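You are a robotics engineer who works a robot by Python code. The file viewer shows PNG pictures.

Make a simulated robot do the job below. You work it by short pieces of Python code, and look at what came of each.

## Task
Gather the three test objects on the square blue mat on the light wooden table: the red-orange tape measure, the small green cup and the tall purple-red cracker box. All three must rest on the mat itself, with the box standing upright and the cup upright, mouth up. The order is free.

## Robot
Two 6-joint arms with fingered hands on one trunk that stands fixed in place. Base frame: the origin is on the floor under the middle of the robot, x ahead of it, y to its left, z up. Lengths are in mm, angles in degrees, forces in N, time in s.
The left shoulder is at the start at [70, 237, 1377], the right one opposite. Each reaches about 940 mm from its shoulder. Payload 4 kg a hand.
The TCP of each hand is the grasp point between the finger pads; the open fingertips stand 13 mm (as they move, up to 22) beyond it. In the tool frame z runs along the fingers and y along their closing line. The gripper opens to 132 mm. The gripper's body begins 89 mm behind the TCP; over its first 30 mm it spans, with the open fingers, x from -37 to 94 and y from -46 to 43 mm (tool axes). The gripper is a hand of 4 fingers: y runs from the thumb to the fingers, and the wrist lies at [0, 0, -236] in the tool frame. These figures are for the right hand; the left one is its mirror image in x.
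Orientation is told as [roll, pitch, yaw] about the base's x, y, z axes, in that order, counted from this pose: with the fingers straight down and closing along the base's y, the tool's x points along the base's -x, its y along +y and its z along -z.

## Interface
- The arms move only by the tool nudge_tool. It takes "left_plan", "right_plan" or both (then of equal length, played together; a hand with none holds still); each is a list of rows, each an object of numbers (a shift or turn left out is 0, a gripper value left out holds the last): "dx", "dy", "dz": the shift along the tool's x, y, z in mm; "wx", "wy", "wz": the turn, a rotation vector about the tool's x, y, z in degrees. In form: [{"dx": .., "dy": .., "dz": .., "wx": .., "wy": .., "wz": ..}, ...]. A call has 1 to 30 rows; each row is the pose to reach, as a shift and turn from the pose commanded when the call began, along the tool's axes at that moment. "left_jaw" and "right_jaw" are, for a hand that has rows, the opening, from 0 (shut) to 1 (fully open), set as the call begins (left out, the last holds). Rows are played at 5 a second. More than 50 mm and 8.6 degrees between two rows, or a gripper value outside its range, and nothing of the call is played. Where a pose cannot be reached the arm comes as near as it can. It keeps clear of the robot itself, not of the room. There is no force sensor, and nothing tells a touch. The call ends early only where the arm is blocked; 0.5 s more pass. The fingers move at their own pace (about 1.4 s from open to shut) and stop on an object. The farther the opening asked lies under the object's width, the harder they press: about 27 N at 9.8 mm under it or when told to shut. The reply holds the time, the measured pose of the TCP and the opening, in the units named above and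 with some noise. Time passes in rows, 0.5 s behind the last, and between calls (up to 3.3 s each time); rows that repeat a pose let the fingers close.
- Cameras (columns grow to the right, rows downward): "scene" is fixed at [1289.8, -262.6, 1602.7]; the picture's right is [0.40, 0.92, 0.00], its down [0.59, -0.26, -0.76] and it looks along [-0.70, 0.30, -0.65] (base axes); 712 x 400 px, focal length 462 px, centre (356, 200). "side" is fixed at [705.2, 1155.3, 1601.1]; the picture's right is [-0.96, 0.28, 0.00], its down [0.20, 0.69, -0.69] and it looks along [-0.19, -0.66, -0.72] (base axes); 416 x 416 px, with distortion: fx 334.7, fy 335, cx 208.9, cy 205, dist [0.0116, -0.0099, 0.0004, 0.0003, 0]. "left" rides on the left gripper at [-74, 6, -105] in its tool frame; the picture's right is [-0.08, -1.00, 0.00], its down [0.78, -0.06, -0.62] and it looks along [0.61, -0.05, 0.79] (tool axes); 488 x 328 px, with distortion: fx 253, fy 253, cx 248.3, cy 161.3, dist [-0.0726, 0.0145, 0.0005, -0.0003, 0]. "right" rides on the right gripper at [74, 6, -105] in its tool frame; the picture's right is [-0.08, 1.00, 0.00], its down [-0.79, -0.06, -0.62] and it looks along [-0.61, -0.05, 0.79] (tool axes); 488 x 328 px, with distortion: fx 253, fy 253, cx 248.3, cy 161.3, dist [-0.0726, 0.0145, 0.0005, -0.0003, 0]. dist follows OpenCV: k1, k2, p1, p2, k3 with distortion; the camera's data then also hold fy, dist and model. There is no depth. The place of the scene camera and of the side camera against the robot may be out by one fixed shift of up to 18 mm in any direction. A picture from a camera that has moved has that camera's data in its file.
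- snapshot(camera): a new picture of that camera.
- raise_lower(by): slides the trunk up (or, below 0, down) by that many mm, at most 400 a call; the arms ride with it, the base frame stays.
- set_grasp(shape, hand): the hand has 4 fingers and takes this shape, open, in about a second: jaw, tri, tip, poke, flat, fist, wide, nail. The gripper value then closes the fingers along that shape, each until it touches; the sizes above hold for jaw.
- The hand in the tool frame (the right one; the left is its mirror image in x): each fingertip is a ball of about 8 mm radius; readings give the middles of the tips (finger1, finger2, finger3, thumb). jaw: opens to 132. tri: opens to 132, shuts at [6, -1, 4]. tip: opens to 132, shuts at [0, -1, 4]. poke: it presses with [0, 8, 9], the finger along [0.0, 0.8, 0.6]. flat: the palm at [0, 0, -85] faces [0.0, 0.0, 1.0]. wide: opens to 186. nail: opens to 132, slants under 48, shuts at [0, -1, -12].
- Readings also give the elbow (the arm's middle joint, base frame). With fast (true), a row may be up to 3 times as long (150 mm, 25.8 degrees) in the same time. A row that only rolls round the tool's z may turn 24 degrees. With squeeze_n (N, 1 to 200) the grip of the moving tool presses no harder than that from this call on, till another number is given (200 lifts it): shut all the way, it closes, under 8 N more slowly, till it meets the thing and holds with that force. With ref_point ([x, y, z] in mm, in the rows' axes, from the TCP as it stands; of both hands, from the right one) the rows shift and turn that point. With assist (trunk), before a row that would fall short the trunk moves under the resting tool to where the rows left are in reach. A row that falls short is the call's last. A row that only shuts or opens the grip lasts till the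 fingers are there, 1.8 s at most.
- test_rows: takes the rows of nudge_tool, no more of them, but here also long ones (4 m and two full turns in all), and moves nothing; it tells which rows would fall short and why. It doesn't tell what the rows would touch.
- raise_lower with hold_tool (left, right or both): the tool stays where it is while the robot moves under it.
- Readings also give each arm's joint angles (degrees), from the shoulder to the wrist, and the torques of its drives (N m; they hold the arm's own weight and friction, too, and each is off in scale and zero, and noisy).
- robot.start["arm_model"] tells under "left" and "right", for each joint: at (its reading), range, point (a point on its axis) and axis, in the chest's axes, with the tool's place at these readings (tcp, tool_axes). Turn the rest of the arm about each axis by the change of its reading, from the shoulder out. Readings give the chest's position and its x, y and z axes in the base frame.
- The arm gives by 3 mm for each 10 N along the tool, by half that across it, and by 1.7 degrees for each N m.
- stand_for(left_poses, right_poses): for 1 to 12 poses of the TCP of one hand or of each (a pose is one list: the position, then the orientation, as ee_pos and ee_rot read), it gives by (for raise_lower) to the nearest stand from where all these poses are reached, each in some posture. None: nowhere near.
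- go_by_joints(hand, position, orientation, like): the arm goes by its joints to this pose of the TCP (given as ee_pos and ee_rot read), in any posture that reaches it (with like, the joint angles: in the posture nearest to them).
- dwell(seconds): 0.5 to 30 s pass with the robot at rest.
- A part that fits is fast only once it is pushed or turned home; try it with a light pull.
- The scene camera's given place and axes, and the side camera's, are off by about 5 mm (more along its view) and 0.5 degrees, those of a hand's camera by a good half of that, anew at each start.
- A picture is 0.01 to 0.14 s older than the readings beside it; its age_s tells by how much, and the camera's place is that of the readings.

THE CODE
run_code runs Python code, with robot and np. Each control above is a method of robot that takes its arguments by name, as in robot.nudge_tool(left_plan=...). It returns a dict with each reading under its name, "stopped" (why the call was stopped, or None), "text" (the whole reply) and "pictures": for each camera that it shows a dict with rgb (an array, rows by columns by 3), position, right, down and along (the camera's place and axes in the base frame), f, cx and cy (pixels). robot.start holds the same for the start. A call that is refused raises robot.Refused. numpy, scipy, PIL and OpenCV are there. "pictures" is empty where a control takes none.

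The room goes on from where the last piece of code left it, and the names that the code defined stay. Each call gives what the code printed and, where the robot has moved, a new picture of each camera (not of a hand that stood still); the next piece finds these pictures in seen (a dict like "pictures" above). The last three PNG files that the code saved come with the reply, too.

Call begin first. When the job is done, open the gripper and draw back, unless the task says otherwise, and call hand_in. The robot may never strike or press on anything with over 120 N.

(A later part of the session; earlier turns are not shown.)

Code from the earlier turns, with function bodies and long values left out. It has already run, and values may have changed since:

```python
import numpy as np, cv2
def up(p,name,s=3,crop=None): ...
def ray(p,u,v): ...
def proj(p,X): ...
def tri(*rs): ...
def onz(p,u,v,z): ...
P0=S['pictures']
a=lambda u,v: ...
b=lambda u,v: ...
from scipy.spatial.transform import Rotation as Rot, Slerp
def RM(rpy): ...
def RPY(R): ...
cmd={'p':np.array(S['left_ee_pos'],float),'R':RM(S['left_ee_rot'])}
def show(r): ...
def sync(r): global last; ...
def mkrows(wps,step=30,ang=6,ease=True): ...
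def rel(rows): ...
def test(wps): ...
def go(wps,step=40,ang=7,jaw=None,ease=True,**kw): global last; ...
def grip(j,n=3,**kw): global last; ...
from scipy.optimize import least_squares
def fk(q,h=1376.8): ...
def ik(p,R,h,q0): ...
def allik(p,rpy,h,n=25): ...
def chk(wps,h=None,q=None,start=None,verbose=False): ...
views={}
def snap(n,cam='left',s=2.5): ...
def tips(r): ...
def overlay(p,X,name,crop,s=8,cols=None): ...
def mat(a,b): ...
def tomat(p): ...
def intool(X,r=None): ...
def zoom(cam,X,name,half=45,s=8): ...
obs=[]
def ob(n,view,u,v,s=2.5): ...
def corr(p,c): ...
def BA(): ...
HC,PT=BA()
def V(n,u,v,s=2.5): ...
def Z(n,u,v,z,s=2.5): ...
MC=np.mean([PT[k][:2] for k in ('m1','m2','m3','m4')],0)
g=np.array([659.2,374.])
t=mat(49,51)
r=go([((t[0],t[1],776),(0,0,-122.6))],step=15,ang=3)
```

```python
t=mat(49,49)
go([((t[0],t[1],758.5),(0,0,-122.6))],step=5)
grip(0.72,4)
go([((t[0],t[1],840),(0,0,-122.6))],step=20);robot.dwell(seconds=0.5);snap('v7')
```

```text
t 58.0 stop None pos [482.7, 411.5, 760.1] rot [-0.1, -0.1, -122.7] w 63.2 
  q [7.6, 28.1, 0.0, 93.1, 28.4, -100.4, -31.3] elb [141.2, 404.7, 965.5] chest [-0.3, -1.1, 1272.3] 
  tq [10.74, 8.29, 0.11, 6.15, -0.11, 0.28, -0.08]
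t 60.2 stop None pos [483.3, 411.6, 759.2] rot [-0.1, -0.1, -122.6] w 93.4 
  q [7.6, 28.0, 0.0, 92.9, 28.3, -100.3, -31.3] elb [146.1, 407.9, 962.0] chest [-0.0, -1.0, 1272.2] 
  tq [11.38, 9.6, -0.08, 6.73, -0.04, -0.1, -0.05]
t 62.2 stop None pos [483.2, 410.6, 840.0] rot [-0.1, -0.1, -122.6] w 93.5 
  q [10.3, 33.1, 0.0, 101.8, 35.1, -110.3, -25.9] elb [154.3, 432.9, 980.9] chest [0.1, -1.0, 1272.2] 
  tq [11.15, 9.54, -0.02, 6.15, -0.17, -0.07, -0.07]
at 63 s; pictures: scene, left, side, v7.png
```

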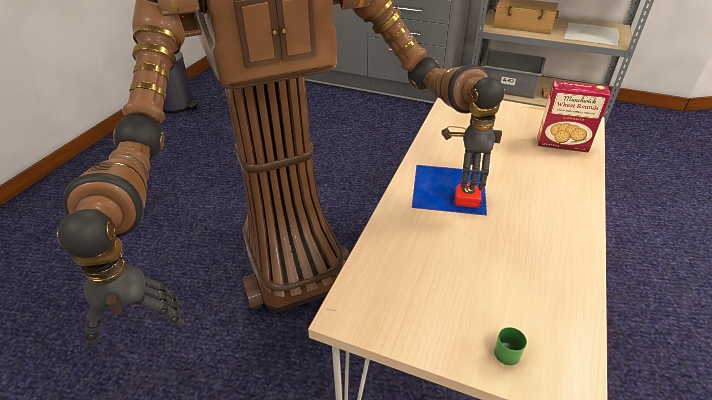

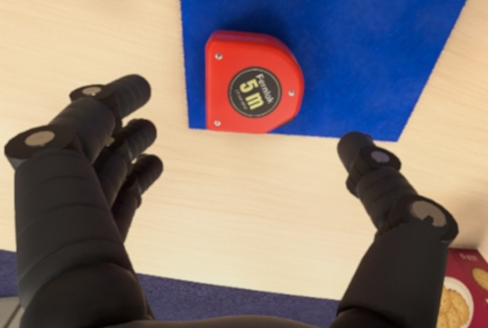

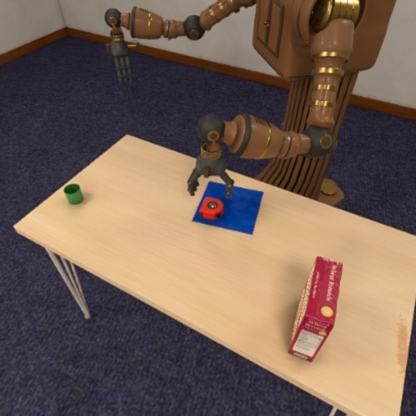

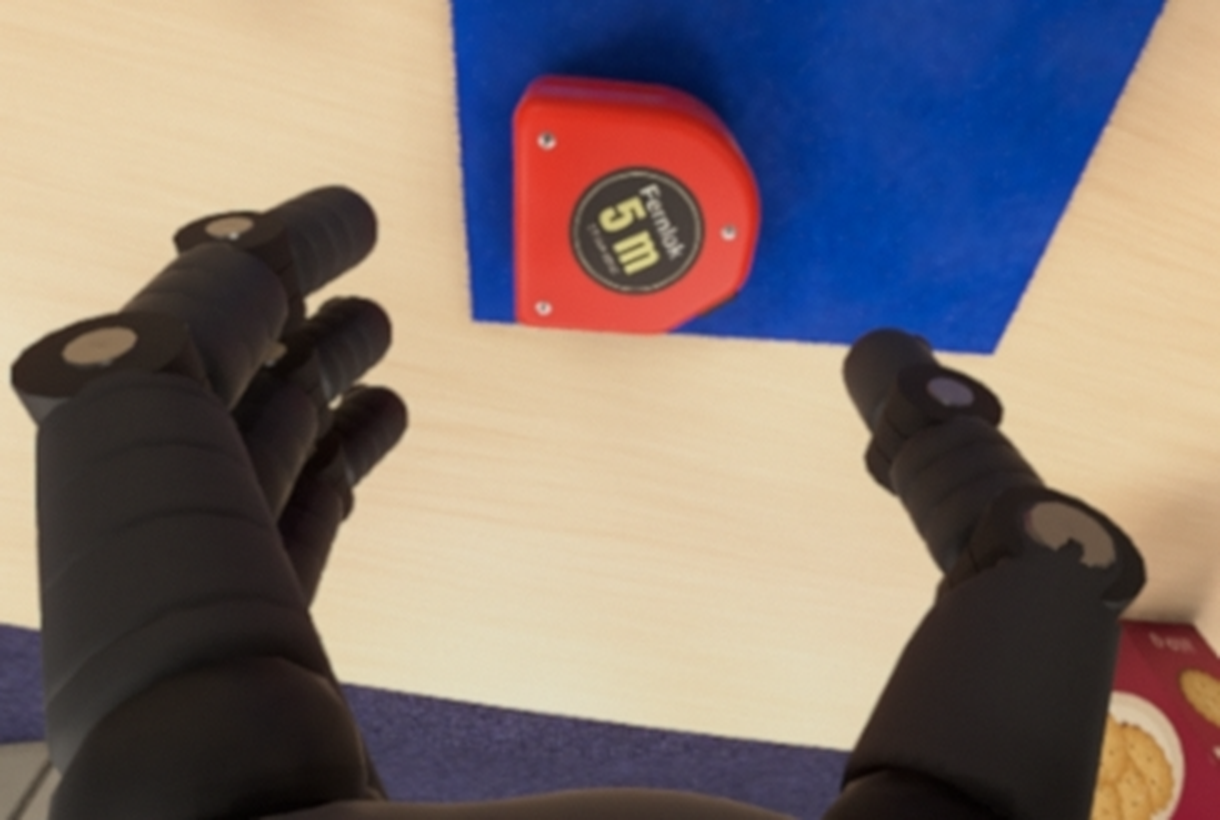

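```python
print(tomat([Z('v7',*uv,773) for uv in [(514,110),(519,322),(760,220),(660,333),(620,96)]]))
print(tomat([Z('v7',*uv,739.5) for uv in [(472,321),(993,353)]]))
cp=np.array([927,216,770.]);tg=np.r_[mat(-50,48),770];print(tg)
for h in (1020,1080,1140,1200):
  for tilt in (52,56,60,65,70):
    q,e=ik(cp,RM((0,-tilt,0)),h,[56,-1,0,44,-2,-40,91])
    s='h%d t%d e%.1f q%s ez%.0f'%(h,tilt,e,q.round(0),fk(q,h)[2][3][2])
    if e<1:
      for yaw in (-30,0,30,57):
        q2,e2=ik(tg,RM((0,-tilt,yaw)),h,[-20,30,0,120,0,-40,120])
        s+='\n      yaw%d e%.1f %s elb %s'%(yaw,e2,q2.round(0),fk(q2,h)[2][3].round(0))
    print(s)
```

```text
[[16.8 80.3]
 [80.3 80.2]
 [41.5 11. ]
 [81.1 35.3]
 [11.6 53.2]]
[[ 101.1  102.5]
 [ 100.2 -103. ]]
[427.49478754 328.89739505 770.        ]
h1020 t52 e0.0 q[ 62.  -2.   0.  40.  -2. -50.  92.] ez878
      yaw-30 e71.8 [-21.  90.   0. 144.  39. -47. 136.] elb [  99.  595. 1009.]
      yaw0 e55.0 [-25.  90.   0. 144.  22. -55. 167.] elb [  98.  595. 1007.]
      yaw30 e44.5 [ -4. -17.   0. 144. -40. -88.  97.] elb [ 75. 134. 676.]
      yaw57 e18.4 [ -1. -23.   0. 143. -55. -91. 110.] elb [ 97.  97. 690.]
h1020 t56 e0.0 q[ 58.  -2.   0.  44.  -3. -47.  92.] ez859
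      yaw-30 e77.7 [-27.  90.   0. 144.  23. -43. 147.] elb [  98.  595. 1006.]
      yaw0 e57.3 [-34.  82.   0. 144.  -1. -53. 172.] elb [ 68. 592. 961.]
      yaw30 e45.1 [-11. -23.   0. 144. -43. -73.  98.] elb [ 38.  98. 690.]
      yaw57 e25.3 [ -4. -23.   0. 144. -55. -86. 111.] elb [ 81.  97. 689.]
h1020 t60 e0.0 q[ 55.  -2.   0.  47.  -3. -43.  92.] ez843
      yaw-30 e80.6 [-39.  90.   0. 144. -12. -41. 172.] elb [  94.  595. 1000.]
      yaw0 e54.1 [-39.  71.   0. 144. -18. -50. 172.] elb [ 22. 576. 912.]
      yaw30 e43.2 [-17. -23.   0. 144. -42. -62. 101.] elb [  3.  97. 696.]
      yaw57 e31.5 [ -7. -23.   0. 144. -55. -80. 113.] elb [ 63.  97. 689.]
h1020 t65 e0.0 q[ 52.  -2.   0.  50.  -3. -37.  92.] ez827
      yaw-30 e80.8 [-42.  82.   0. 144. -23. -40. 172.] elb [ 58. 591. 960.]
      yaw0 e46.7 [-42.  64.   0. 144. -30. -47. 172.] elb [-14. 558. 882.]
      yaw30 e37.7 [-23. -23.   0. 144. -42. -49. 105.] elb [-33.  97. 705.]
      yaw57 e38.0 [-11. -23.   0. 143. -56. -72. 116.] elb [ 38.  97. 690.]
h1020 t70 e0.0 q[ 50.  -2.   0.  51.  -4. -31.  92.] ez814
      yaw-30 e80.7 [-43.  74.   0. 143. -31. -36. 172.] elb [ 26. 582. 928.]
      yaw0 e37.8 [-44.  58.   0. 144. -37. -45. 172.] elb [-40. 540. 860.]
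      yaw30 e29.8 [-28. -22.   0. 144. -43. -41. 110.] elb [-58. 102. 712.]
      yaw57 e42.7 [-15. -23.   0. 142. -58. -62. 120.] elb [ 13.  97. 694.]
h1080 t52 e0.0 q[ 61.  -2.   0.  31.  -3. -40.  92.] ez935
      yaw-30 e54.5 [-39.  90.   0. 138.   7. -33. 156.] elb [  94.  595. 1061.]
      yaw0 e20.2 [-41.  80.   0. 144.  -4. -53. 172.] elb [  52.  589. 1012.]
      yaw30 e17.5 [-19.  -6.   0. 144. -29. -77. 111.] elb [-14. 199. 732.]
      yaw57 e12.1 [-10. -23.   0. 138. -54. -81. 120.] elb [ 43.  97. 750.]
h1080 t56 e0.0 q[ 57.  -2.   0.  36.  -3. -37.  92.] ez914
      yaw-30 e56.0 [-45.  89.   0. 137. -15. -30. 172.] elb [  86.  595. 1052.]
      yaw0 e17.4 [-43.  74.   0. 144. -13. -51. 172.] elb [ 27. 582. 989.]
      yaw30 e14.8 [-23.  -8.   0. 144. -31. -68. 111.] elb [-38. 186. 741.]
      yaw57 e18.2 [-12. -23.   0. 138. -55. -75. 122.] elb [ 30.  97. 751.]
h1080 t60 e0.0 q[ 55.  -2.   0.  39.  -3. -34.  93.] ez898
      yaw-30 e56.3 [-45.  82.   0. 136. -22. -27. 172.] elb [  58.  592. 1024.]
      yaw0 e12.7 [-45.  70.   0. 144. -20. -50. 172.] elb [  4. 573. 970.]
      yaw30 e10.4 [-26.  -9.   0. 144. -32. -60. 113.] elb [-58. 180. 749.]
      yaw57 e23.5 [-15. -23.   0. 137. -57. -69. 124.] elb [ 15.  97. 753.]
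h1080 t65 e0.0 q[ 52.  -2.   0.  41.  -4. -28.  93.] ez883
      yaw-30 e56.8 [-45.  75.   0. 134. -28. -23. 172.] elb [ 28. 583. 993.]
      yaw0 e5.3 [-47.  64.   0. 144. -28. -48. 172.] elb [-21. 560. 951.]
      yaw30 e3.0 [-30.  -9.   0. 144. -34. -53. 115.] elb [-79. 178. 758.]
      yaw57 e28.7 [-18. -23.   0. 136. -60. -62. 129.] elb [ -3.  97. 757.]
h1080 t70 e0.0 q[ 50.  -2.   0.  42.  -5. -22.  94.] ez872
      yaw-30 e39.9 [-59.  90.   0. 127.  94.  38.  55.] elb [  86.  595. 1054.]
      yaw0 e2.4 [-47.  58.   0. 143. -35. -44. 172.] elb [-48. 541. 930.]
      yaw30 e0.0 [-33. -10.   0. 143. -38. -45. 119.] elb [-94. 173. 766.]
      yaw57 e31.9 [-21. -23.   0. 134. -66. -54. 135.] elb [-19.  97. 761.]
h1140 t52 e4.9 q[ 66.  -2.   0.  10.  -4. -24.  94.] ez1025
h1140 t56 e0.5 q[ 65.  -2.   0.  10.  -5. -19.  95.] ez1018
      yaw-30 e24.2 [-47.  82.   0. 128. -22. -15. 172.] elb [  53.  591. 1082.]
      yaw0 e0.0 [-40.  50.   0. 139.  -7. -45. 145.] elb [-55. 512. 946.]
      yaw30 e0.0 [-28.  -3.   0. 139. -29. -61. 120.] elb [-72. 220. 810.]
      yaw57 e7.3 [-18. -23.   0. 130. -59. -66. 133.] elb [ -2.  97. 817.]
h1140 t60 e0.0 q[ 59.  -2.   0.  20.  -5. -19.  95.] ez982
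      yaw-30 e25.1 [-46.  76.   0. 127. -27. -12. 172.] elb [  28.  584. 1058.]
      yaw0 e0.0 [-42.  47.   0. 138. -14. -41. 147.] elb [-69. 501. 940.]
      yaw30 e0.0 [-30.  -5.   0. 138. -33. -54. 122.] elb [-85. 208. 817.]
      yaw57 e11.6 [-20. -23.   0. 129. -62. -62. 136.] elb [-12.  97. 819.]
h1140 t65 e0.0 q[ 56.  -2.   0.  24.  -7. -14.  96.] ez964
      yaw-30 e11.2 [-59.  90.   0. 124.  96.  28.  54.] elb [  86.  595. 1114.]
      yaw0 e0.0 [-44.  44.   0. 136. -23. -35. 151.] elb [-87. 484. 931.]
      yaw30 e0.0 [-33.  -6.   0. 136. -39. -45. 126.] elb [-97. 197. 824.]
      yaw57 e15.3 [-22. -23.   0. 127. -68. -56. 142.] elb [-23.  97. 822.]
h1140 t70 e0.0 q[ 54.  -2.   0.  23. -13.  -7. 102.] ez957
      yaw-30 e2.7 [-61.  90.   0. 122.  87.  33.  62.] elb [  85.  595. 1113.]
      yaw0 e0.0 [-44.  40.   0. 134. -33. -29. 157.] elb [-102.  465.  921.]
      yaw30 e0.0 [-35.  -7.   0. 134. -46. -38. 133.] elb [-106.  190.  830.]
      yaw57 e16.9 [-23. -23.   0. 124. -76. -51. 150.] elb [-32.  97. 825.]
h1200 t52 e25.6 q[ 61.  -2.   0.  10.  -4. -18.  94.] ez1056
h1200 t56 e22.7 q[ 60.  -2.   0.  10.  -6. -14.  96.] ez1050
h1200 t60 e20.9 q[59. -2.  0. 10. -9. -9. 99.] ez1044
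h1200 t65 e20.6 q[ 58.  -2.   0.  10. -23.  -4. 113.] ez1036
h1200 t70 e22.3 q[56. -2.  0. 10. 30.  3. 59.] ez1029
at 63 s; pictures: none, as the robot has not moved
```

```python
W=[((600,350,870),(0,0,-60)),((700,280,880),(0,-25,0)),((790,230,900),(0,-45,0))]
chk(W)
go(W,ang=8.4,jaw=1.0);robot.dwell(seconds=0.5);snap('c1')
r=robot.raise_lower(by=-150,hold_tool='left');sync(r);show(r);print(r['right_ee_pos'])
W=[((880,216,900),(0,-52,0))];chk(W)
go(W,step=25);robot.dwell(seconds=0.5);snap('c2')
```

```text
((600, 350, 870), (0, 0, -60)) q [  31.   15.    0.   83.   14. -114.   28.] margin 0 err 0.0 dq 4 elbowz 975 [277. 330. 994.]
((700, 280, 880), (0, -25, 0)) q [ 30.   6.   0.  84.   6. -90.  89.] margin 2 err 0.0 dq 5 elbowz 980 [277. 273. 980.]
((790, 230, 900), (0, -45, 0)) q [ 33.  -1.   0.  76.  -1. -64.  90.] margin 22 err 0.0 dq 6 elbowz 981 [289. 232. 988.]
t 68.9 stop None pos [791.8, 227.7, 900.6] rot [0.1, -44.9, -0.1] w 132.0 
  q [33.0, -1.1, 0.0, 75.4, -1.3, -63.6, 90.3] elb [291.5, 230.1, 989.1] chest [-0.0, -1.0, 1272.2] 
  tq [18.99, -0.6, 0.1, 8.58, 0.0, 0.74, -0.08]
t 72.3 stop None pos [791.9, 228.1, 901.0] rot [0.1, -44.9, -0.1] w 132.0 
  q [43.0, -1.2, 0.0, 85.1, -1.2, -83.2, 90.0] elb [336.5, 229.9, 883.1] chest [1.1, 0.5, 1120.1] 
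  tq [20.37, 0.12, -0.12, 6.96, -0.09, 0.78, 0.04]
[661.7, -454.4, 718.5]
((880, 216, 900), (0, -52, 0)) q [ 52.  -2.   0.  63.  -2. -64.  91.] margin 21 err 0.0 dq 8 elbowz 893 [372. 223. 926.]
t 73.9 stop None pos [882.6, 214.6, 899.3] rot [-0.3, -51.9, 0.2] w 132.0 
  q [52.6, -2.2, 0.0, 62.3, -2.3, -63.1, 91.2] elb [373.2, 225.8, 927.6] chest [1.0, 0.6, 1120.1] 
  tq [23.11, -1.44, 0.03, 8.45, 0.01, 0.82, -0.06]
at 74 s; pictures: scene, right, left, side, c1.png, c2.png
```

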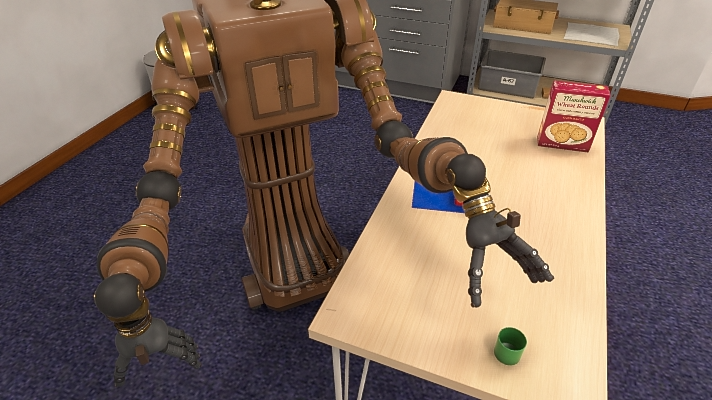

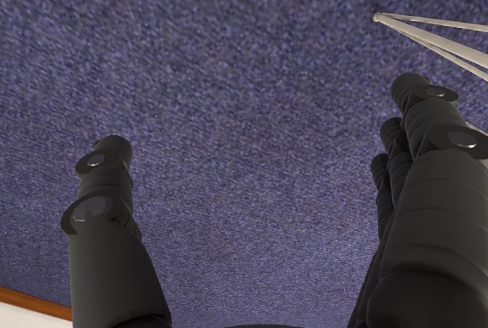

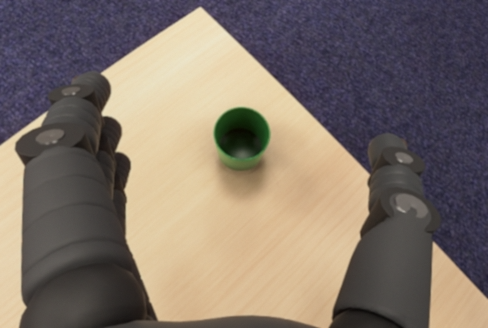

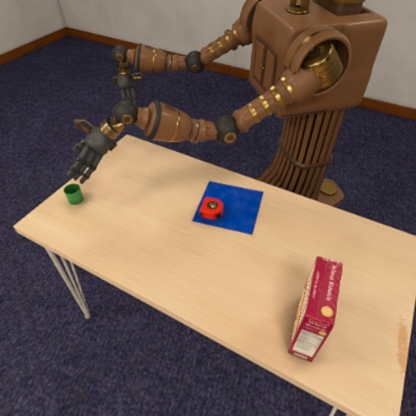

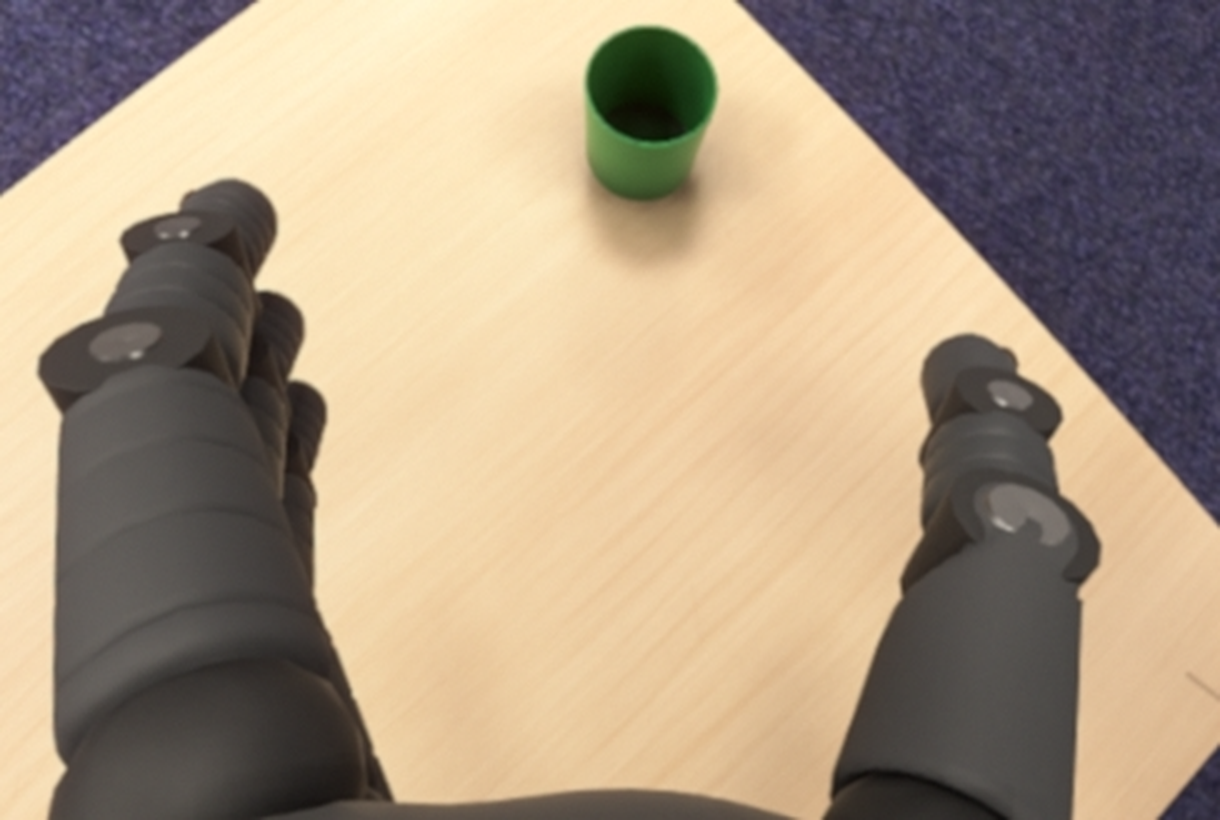

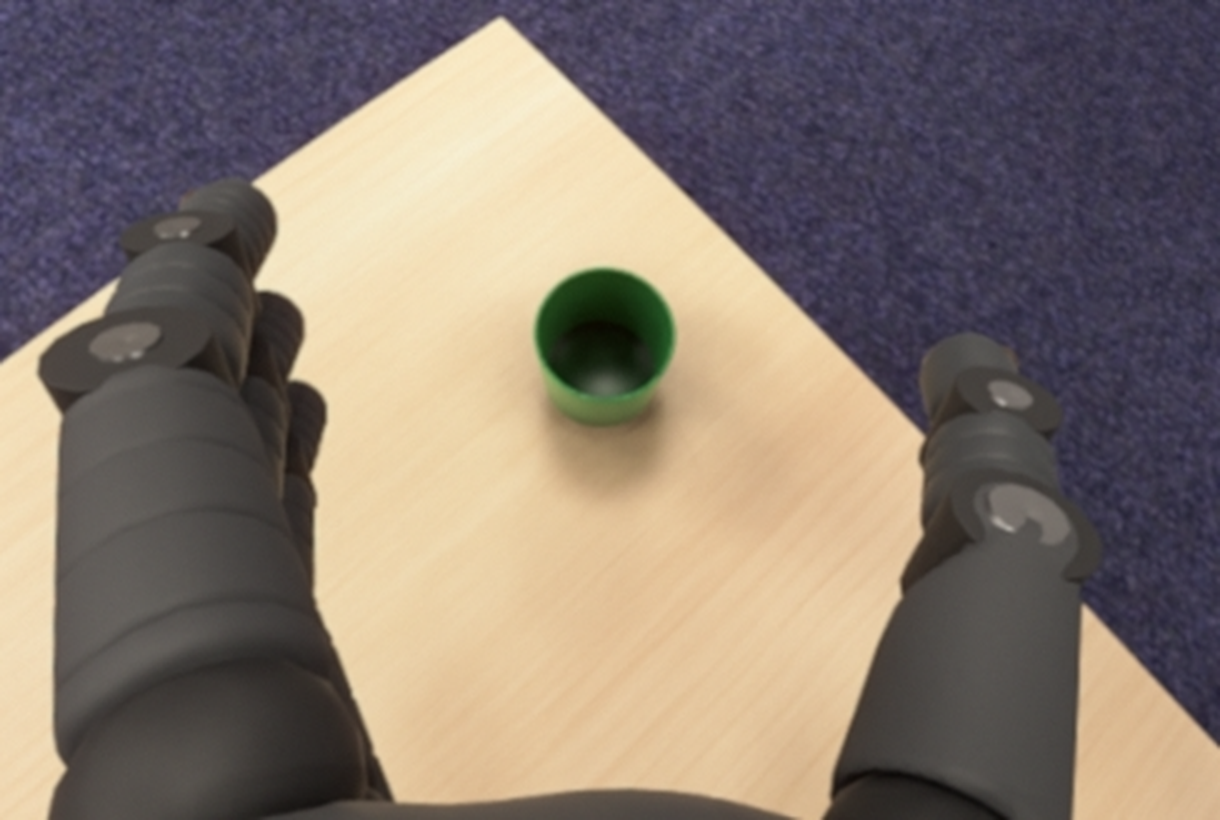

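```python
rim={'c1':[(650,26),(586,85),(717,88),(650,143),(604,44),(699,44)],'c2':[(604,267),(534,334),(676,334),(604,399),(555,286),(655,287)]}
base={'c1':[(643,199),(610,188),(676,187)],'c2':[(602,425),(570,415),(635,415)]}
def f(x):
    r=[]
    for n,L in rim.items():
        for uv in L:
            o,d=V(n,*uv);P=o+d*(x[2]-o[2])/d[2];r.append(np.linalg.norm(P[:2]-x[:2])-x[3])
    for n,L in base.items():
        for uv in L:
            o,d=V(n,*uv);P=o+d*(738.5-o[2])/d[2];r.append(np.linalg.norm(P[:2]-x[:2])-x[4])
    return r
s=least_squares(f,[927,216,792,29,27]);print(s.x.round(1),s.fun.round(1));CUP=s.x
print(tri(V('c1',651,85),V('c2',605,333)))
for sh in ('tri','tip','jaw'):
    r=robot.set_grasp(shape=sh,hand='left');r=grip(0.4,4);print(sh,r['left_fingertips']);snap('g_'+sh,s=1.5)
r=grip(0.75,4)
```

```text
[924.  215.3 797.8  26.2  23.1] [-0.4 -0.4  0.3 -0.4 -1.1  0.9 -0.   1.5 -0.7  0.1  0.8 -0.6 -1.4 -1.6
  0.4  0.5  1.1  0.9]
(array([922.6, 216. , 798.8]), [0.6, 0.6])
t 77.8 stop None pos [882.9, 214.7, 899.4] rot [-0.3, -51.9, 0.2] w 52.8 
  q [52.6, -2.2, 0.0, 62.3, -2.3, -63.1, 91.2] elb [373.0, 224.4, 930.3] chest [1.1, 0.5, 1120.1] 
  tq [23.65, -1.29, 0.52, 8.29, -0.12, 0.73, -0.05]
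tri [[-22.6, 33.8, 4.8], [0.4, 33.9, 4.8], [23.3, 101.7, -11.5], [0.3, -35.8, 2.9]]
t 81.3 stop None pos [882.9, 214.7, 899.4] rot [-0.3, -51.9, 0.2] w 52.8 
  q [52.6, -2.2, 0.0, 62.3, -2.3, -63.1, 91.2] elb [373.0, 224.4, 930.3] chest [1.1, 0.5, 1120.1] 
  tq [23.46, -0.87, -0.14, 8.7, -0.1, 0.72, -0.02]
tip [[-23.1, 100.0, -9.4], [0.2, 33.8, 6.7], [23.3, 101.7, -11.5], [-0.4, -38.1, 4.1]]
t 84.8 stop None pos [882.9, 214.7, 899.3] rot [-0.3, -51.9, 0.2] w 52.1 
  q [52.6, -2.2, 0.0, 62.3, -2.3, -63.1, 91.2] elb [373.0, 224.4, 930.3] chest [1.1, 0.5, 1120.1] 
  tq [23.35, -1.16, -0.31, 7.91, -0.11, 0.69, -0.13]
jaw [[-23.2, 33.8, 4.7], [-0.2, 33.5, 5.9], [23.0, 34.4, 5.1], [-0.1, -36.5, 3.2]]
t 86.6 stop None pos [882.9, 214.7, 899.4] rot [-0.3, -51.9, 0.2] w 97.3 
  q [52.6, -2.2, 0.0, 62.3, -2.3, -63.1, 91.2] elb [373.0, 224.4, 930.3] chest [1.1, 0.5, 1120.1] 
  tq [23.75, -1.2, 0.34, 8.38, -0.11, 0.69, -0.04]
at 87 s; pictures: scene, left, side, g_tri.png, g_tip.png, g_jaw.png
```

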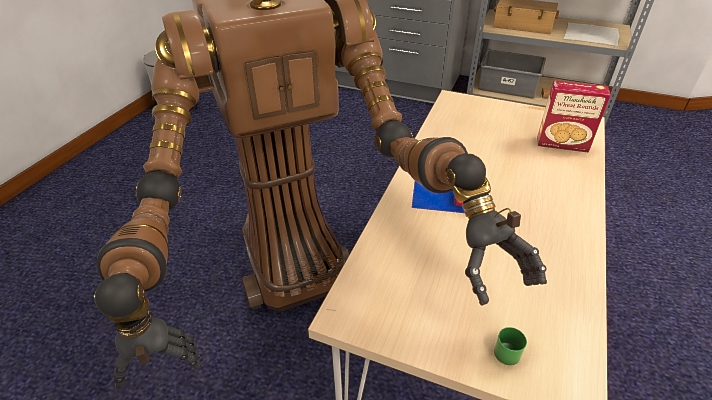

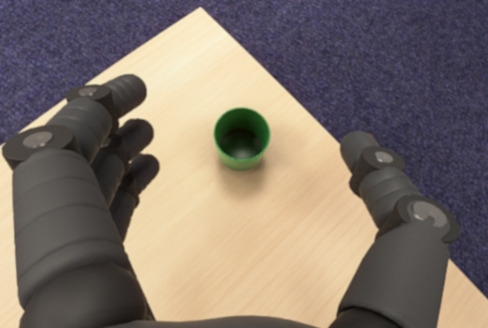

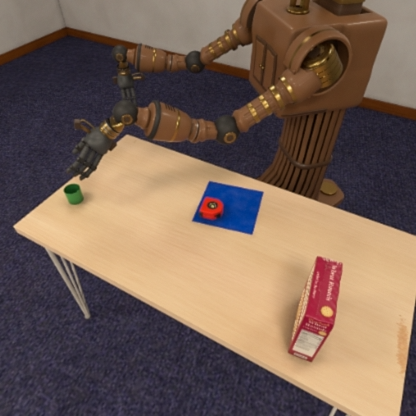

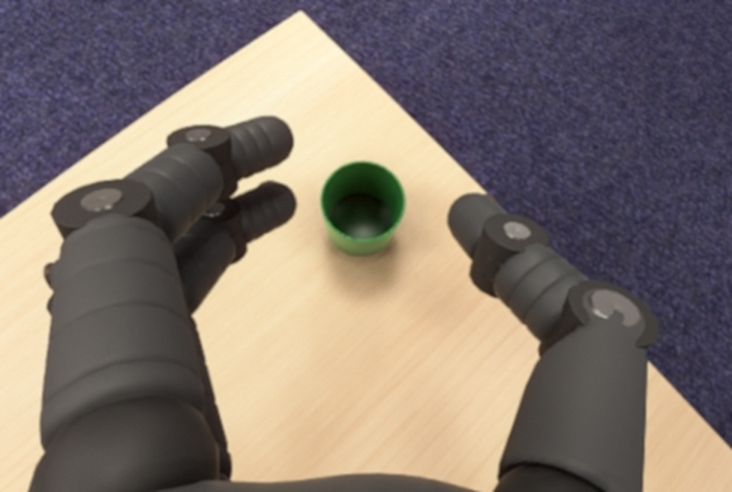

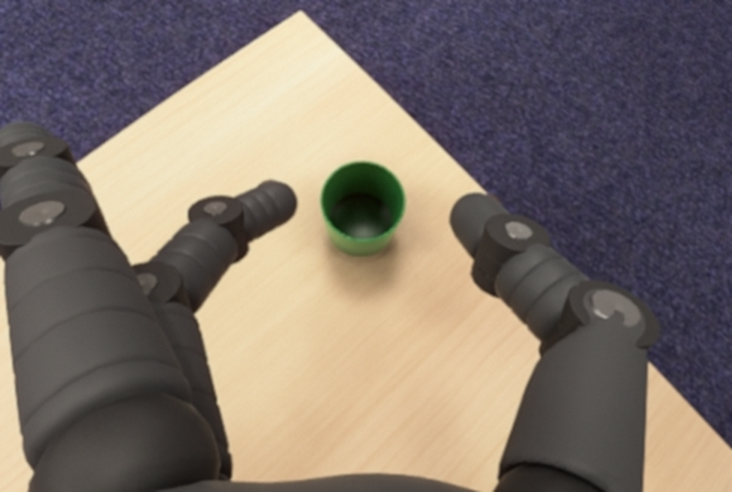

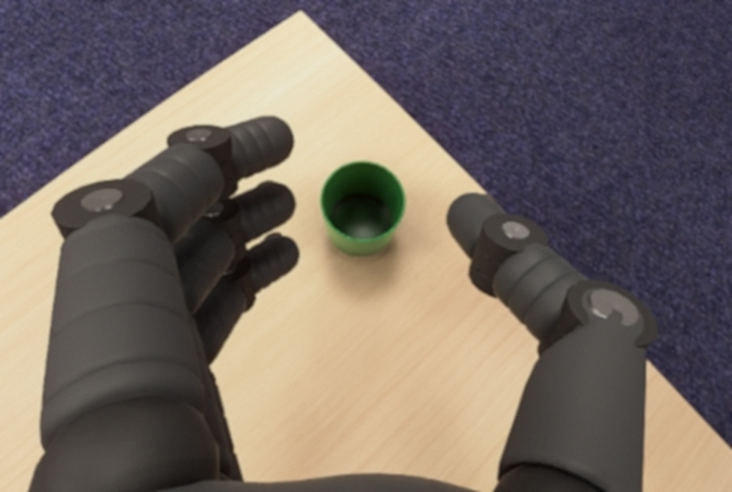

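```python
rc=(0,-58,0);zd=RM(rc)[:,2];G=np.array([919.3,217.5,776.])
pre=G-50*zd+[0,0,10]
chk([(pre,rc),(G,rc),(G+[-10,0,18],rc),((640,270,794),(0,-58,5)),((520,290,794),(0,-58,10)),((425,328,794),(0,-58,12)),((425,328,778),(0,-58,12))])
test([(pre,rc),(G,rc),(G+[-10,0,18],rc),((640,270,794),(0,-58,5)),((520,290,794),(0,-58,10)),((425,328,794),(0,-58,12)),((425,328,778),(0,-58,12))])
go([(pre,rc)],step=20);robot.dwell(seconds=0.5);snap('c3')
```

```text
(array([876.89759519, 217.5       , 812.49596321]), (0, -58, 0)) q [ 43.  -2.   0.  61.  -3. -47.  91.] margin 21 err 0.0 dq 6 elbowz 881 [338. 224. 881.]
(array([919.3, 217.5, 776. ]), (0, -58, 0)) q [ 54.  -2.   0.  36.  -3. -32.  93.] margin 21 err 0.0 dq 15 elbowz 902 [378. 226. 935.]
(array([909.3, 217.5, 794. ]), (0, -58, 0)) q [ 50.  -2.   0.  45.  -3. -38.  92.] margin 21 err 0.0 dq 9 elbowz 917 [366. 226. 917.]
((640, 270, 794), (0, -58, 5)) q [  5.   4.   0. 116.  -2. -64.  97.] margin 21 err 0.0 dq 12 elbowz 767 [133. 261. 767.]
((520, 290, 794), (0, -58, 10)) q [-14.   8.   0. 135.  -7. -65. 105.] margin 9 err 0.0 dq 4 elbowz 762 [ 16. 285. 768.]
((425, 328, 794), (0, -58, 12)) q [-35.  32.   0. 144. -12. -57. 135.] margin 0 err 13.7 dq 10 elbowz 778 [-78. 424. 851.]
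((425, 328, 778), (0, -58, 12)) q [-35.  30.   0. 144. -12. -57. 133.] margin 0 err 2.1 dq 2 elbowz 849 [-84. 415. 849.]
left hand would fall short: row 6, 7 (row 6: joint 3 at its end (1 is at the shoulder); short by 26.0 mm and 1.0 degrees; the last pose is in reach with the trunk moved by 50.0 mm; with assist the robot looks for a place from which the rows are in reach)
left fingertips at the last pose, as now bent (base frame): [[430.0, 387.0, 793.0], [418.0, 385.0, 774.0], [406.0, 382.0, 754.0], [441.0, 271.0, 775.0]]
t 88.5 stop None pos [877.5, 217.9, 809.0] rot [0.0, -57.7, 0.0] w 97.3 
  q [43.2, -1.9, 0.0, 60.9, -2.4, -46.6, 91.2] elb [338.7, 223.8, 880.3] chest [1.1, 0.6, 1120.1] 
  tq [22.06, -0.56, 0.34, 8.99, -0.08, 0.74, -0.02]
at 89 s; pictures: scene, left, side, c3.png
```

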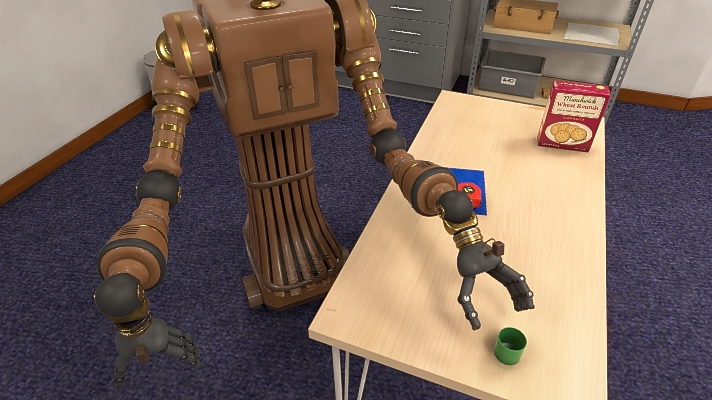

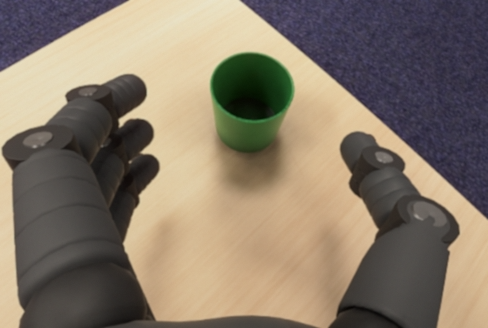

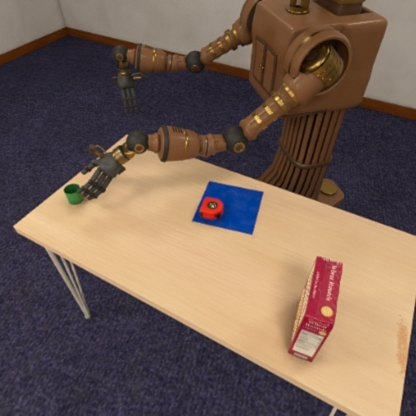

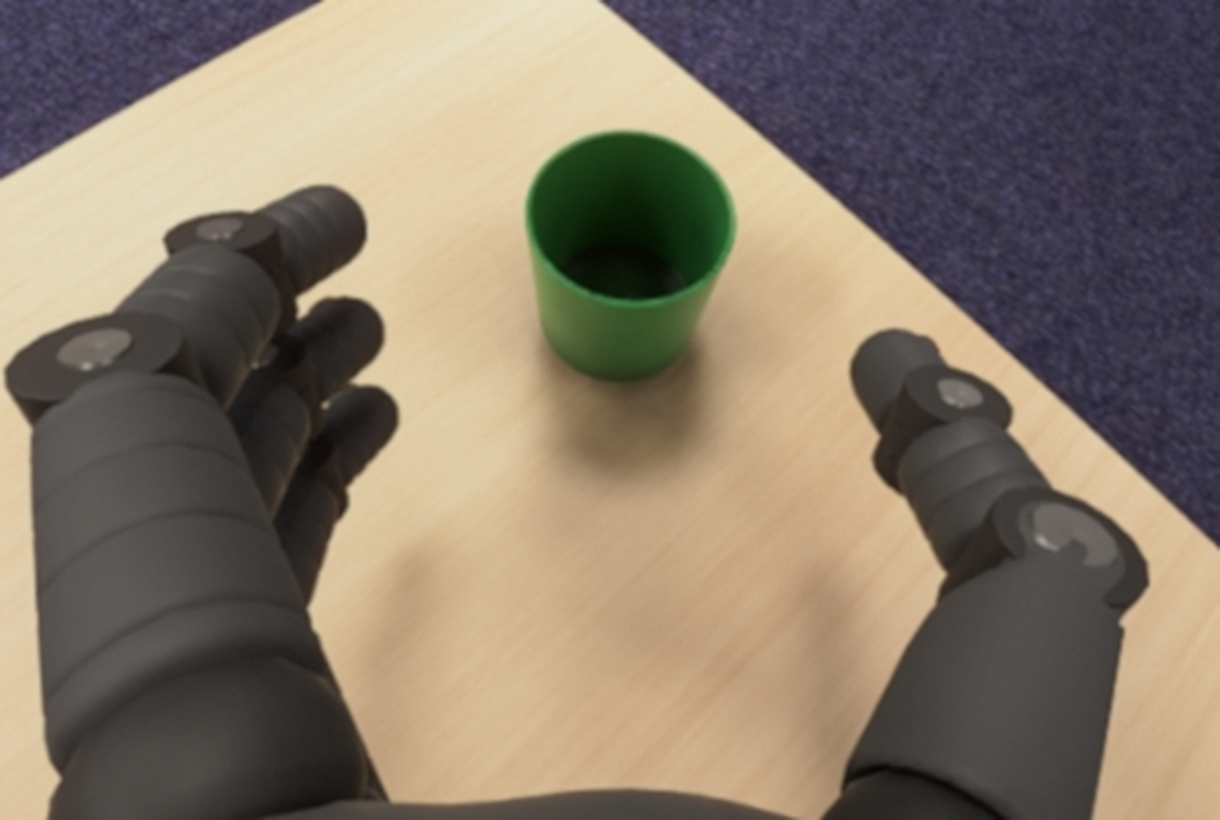

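```python
rim['c3']=[(630,130),(526,210),(737,220),(630,307),(558,152),(704,158),(560,283),(706,282)];base['c3']=[(620,380),(570,366),(672,362)]
s=least_squares(f,[927,216,792,29,27]);print(s.x.round(1),s.fun.round(1));CUP=s.x
G=np.array([CUP[0]-4.2,CUP[1]+1.5,776.]);print(G)
go([(G-[12,0,-8],rc),(G,rc)],step=10);r=robot.dwell(seconds=0.5);show(r);print(tips(r).round(1));snap('c4');zoom('scene',cmd['p'],'a');zoom('side',cmd['p'],'b')
```

```text
[925.1 215.1 794.3  26.8  24.3] [ 0.5 -0.9  0.2 -1.8 -0.6  1.5 -0.1  1.4 -1.  -0.2  0.7 -0.9 -0.5 -0.2
  0.4  0.9 -0.7 -0.2  1.1  0.3 -1.5 -1.8 -0.3  0.5  1.   0.5  0.   0.9
  0.7]
[920.93379173 216.63872323 776.        ]
t 91.4 stop None pos [922.1, 216.3, 775.6] rot [0.1, -57.7, 0.0] w 97.3 
  q [54.9, -1.8, 0.0, 33.5, -3.4, -30.8, 92.8] elb [381.6, 227.6, 941.7] chest [1.0, 0.5, 1120.1] 
  tq [24.51, -0.48, -0.05, 8.54, -0.1, 0.89, -0.04]
t 91.9 stop None pos [922.2, 216.3, 775.8] rot [0.0, -57.7, 0.0] w 97.3 
  q [54.9, -1.8, 0.0, 33.5, -3.3, -30.8, 92.8] elb [381.6, 227.6, 941.7] chest [1.1, 0.5, 1120.1] 
  tq [24.0, -0.44, -0.18, 8.76, -0.12, 0.71, -0.08]
[[938.6 273.4 792.4]
 [926.6 272.7 773.4]
 [914.4 273.6 753.7]
 [925.8 156.8 773.4]]
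a crop origin 461 292
b crop origin 28 147
at 92 s; pictures: scene, left, side, c4.png, a.png, b.png
```

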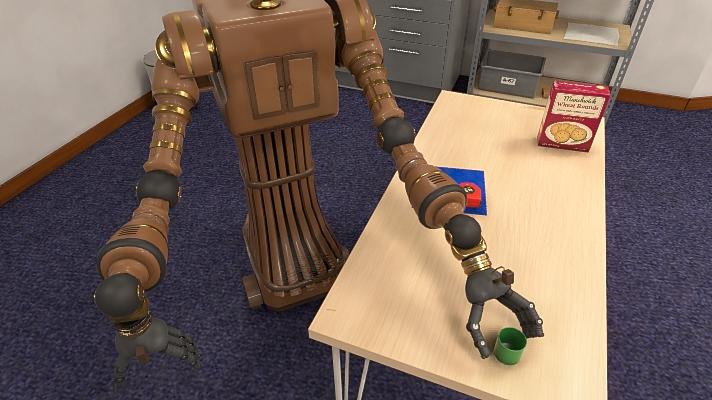

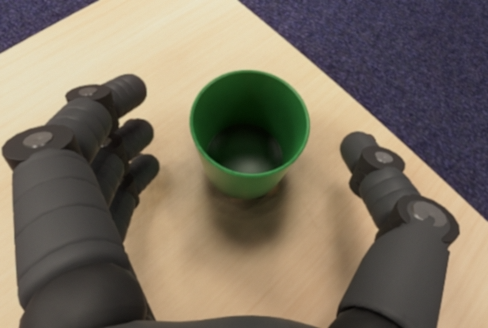

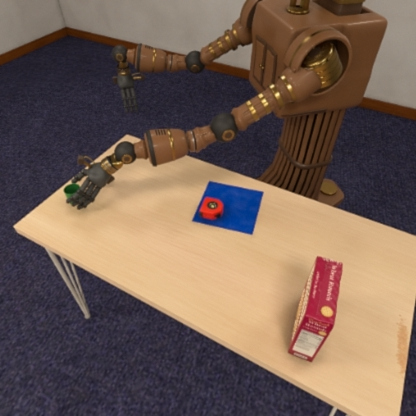

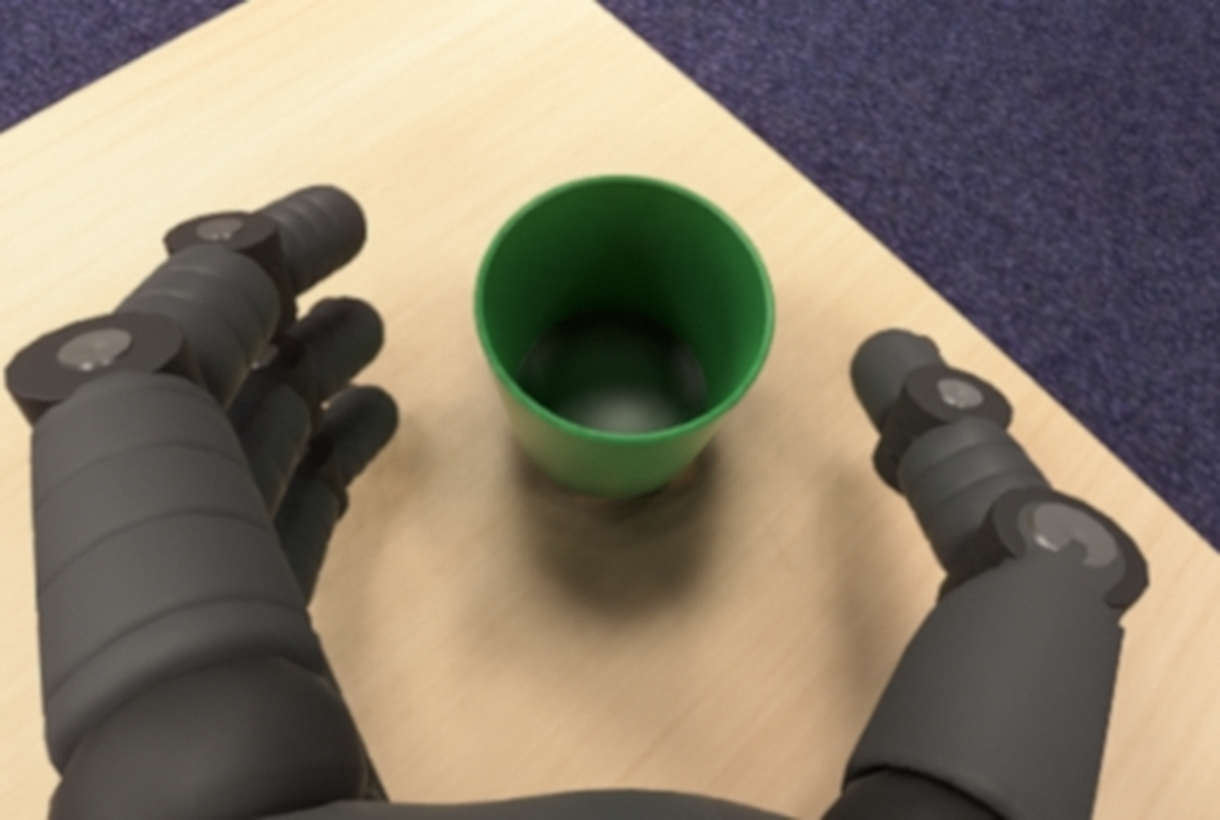

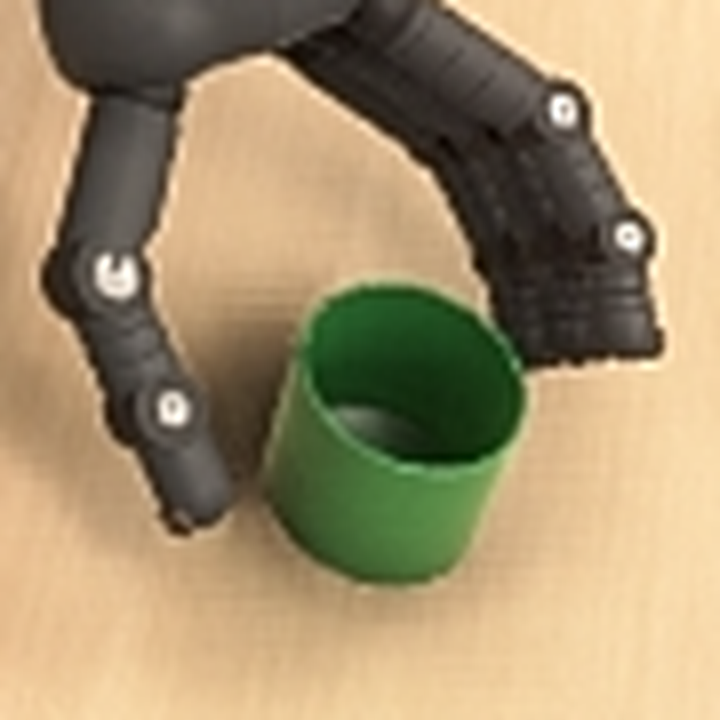

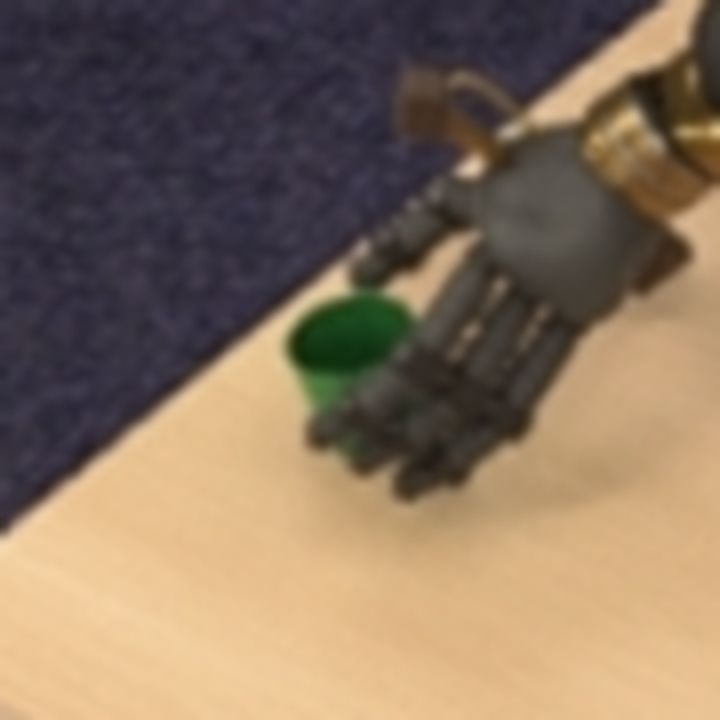

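```python
rim['c4']=[(622,175),(475,305),(775,313),(625,441),(520,211),(732,215),(520,405),(733,405)];base['c4']=[(612,496),(560,483),(665,483)]
s=least_squares(f,[927,216,792,29,27]);print(s.x.round(1),s.fun.round(1));CUP=s.x
G=np.array([CUP[0]-5.0,CUP[1]+2,774.]);print(G)
go([(G,rc)],step=10)
r=grip(0.47,3);print(tips(r).round(1))
r=grip(0.33,6,squeeze_n=15);print(r['left_fingertips']);zc=r['left_ee_pos'][2];rotc=r['left_ee_rot'];snap('t1',s=2)
r=go([(G+[-5,0,13],rc)],step=5);print(r['left_fingertips'])
r=robot.dwell(seconds=2);print(r['left_gripper_width'],r['left_fingertips']);snap('t2',s=2);zoom('scene',cmd['p'],'a')
```

```text
[925.4 215.4 793.6  26.8  24.7] [ 0.8 -1.1  0.6 -1.9 -0.7  2.  -0.1  1.2 -0.7 -0.1  0.5 -0.6 -0.2 -0.4
  0.9  0.9 -0.6  0.3  0.9  0.5 -0.7  0.5 -1.3 -0.1 -0.2 -0.7  1.1 -0.7
 -1.5 -2.  -0.2  0.4  0.7  0.5 -0.   0.6  0.8  0.   0.7  0. ]
[920.44854654 217.40780021 774.        ]
t 92.3 stop None pos [921.1, 217.7, 773.0] rot [0.0, -57.7, 0.1] w 97.3 
  q [54.9, -1.6, 0.0, 33.2, -3.1, -30.6, 92.6] elb [381.6, 227.6, 941.7] chest [1.1, 0.6, 1120.1] 
  tq [24.98, -0.49, 0.27, 8.76, -0.09, 0.92, -0.13]
t 94.1 stop None pos [921.2, 217.6, 773.3] rot [0.0, -57.7, 0.0] w 60.9 
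  q [54.9, -1.7, 0.0, 33.3, -3.1, -30.6, 92.6] elb [381.6, 227.6, 941.7] chest [1.1, 0.5, 1120.1] 
  tq [24.41, -0.85, -0.19, 8.41, -0.15, 0.8, -0.05]
[[937.6 255.9 789.8]
 [925.5 255.4 770.6]
 [912.9 256.6 751.4]
 [924.9 178.2 772.2]]
t 96.0 stop None pos [921.2, 217.7, 773.3] rot [0.0, -57.7, 0.0] w 48.0 
  q [54.9, -1.7, 0.0, 33.2, -3.1, -30.6, 92.6] elb [381.6, 227.6, 941.7] chest [1.1, 0.5, 1120.1] 
  tq [24.08, -0.93, -0.12, 8.48, -0.05, 0.81, -0.01]
[[-23.7, 31.5, 4.9], [-0.1, 33.5, 4.4], [23.3, 29.9, 5.2], [-0.3, -33.4, 2.9]]
t 97.3 stop None pos [915.6, 216.0, 787.3] rot [0.0, -57.7, 0.0] w 48.0 
  q [52.3, -1.8, 0.0, 40.5, -3.1, -35.1, 92.4] elb [373.4, 227.8, 931.4] chest [1.1, 0.6, 1120.1] 
  tq [23.82, -1.35, -0.04, 8.4, -0.15, 0.84, 0.0]
[[-23.7, 31.5, 4.9], [-0.1, 33.5, 4.4], [23.3, 29.9, 5.2], [-0.3, -33.4, 2.9]]
48.0 [[-23.7, 31.5, 4.9], [-0.1, 33.5, 4.4], [23.3, 29.9, 5.2], [-0.3, -33.4, 2.9]]
a crop origin 461 287
at 99 s; pictures: scene, left, side, t1.png, t2.png, a.png
```

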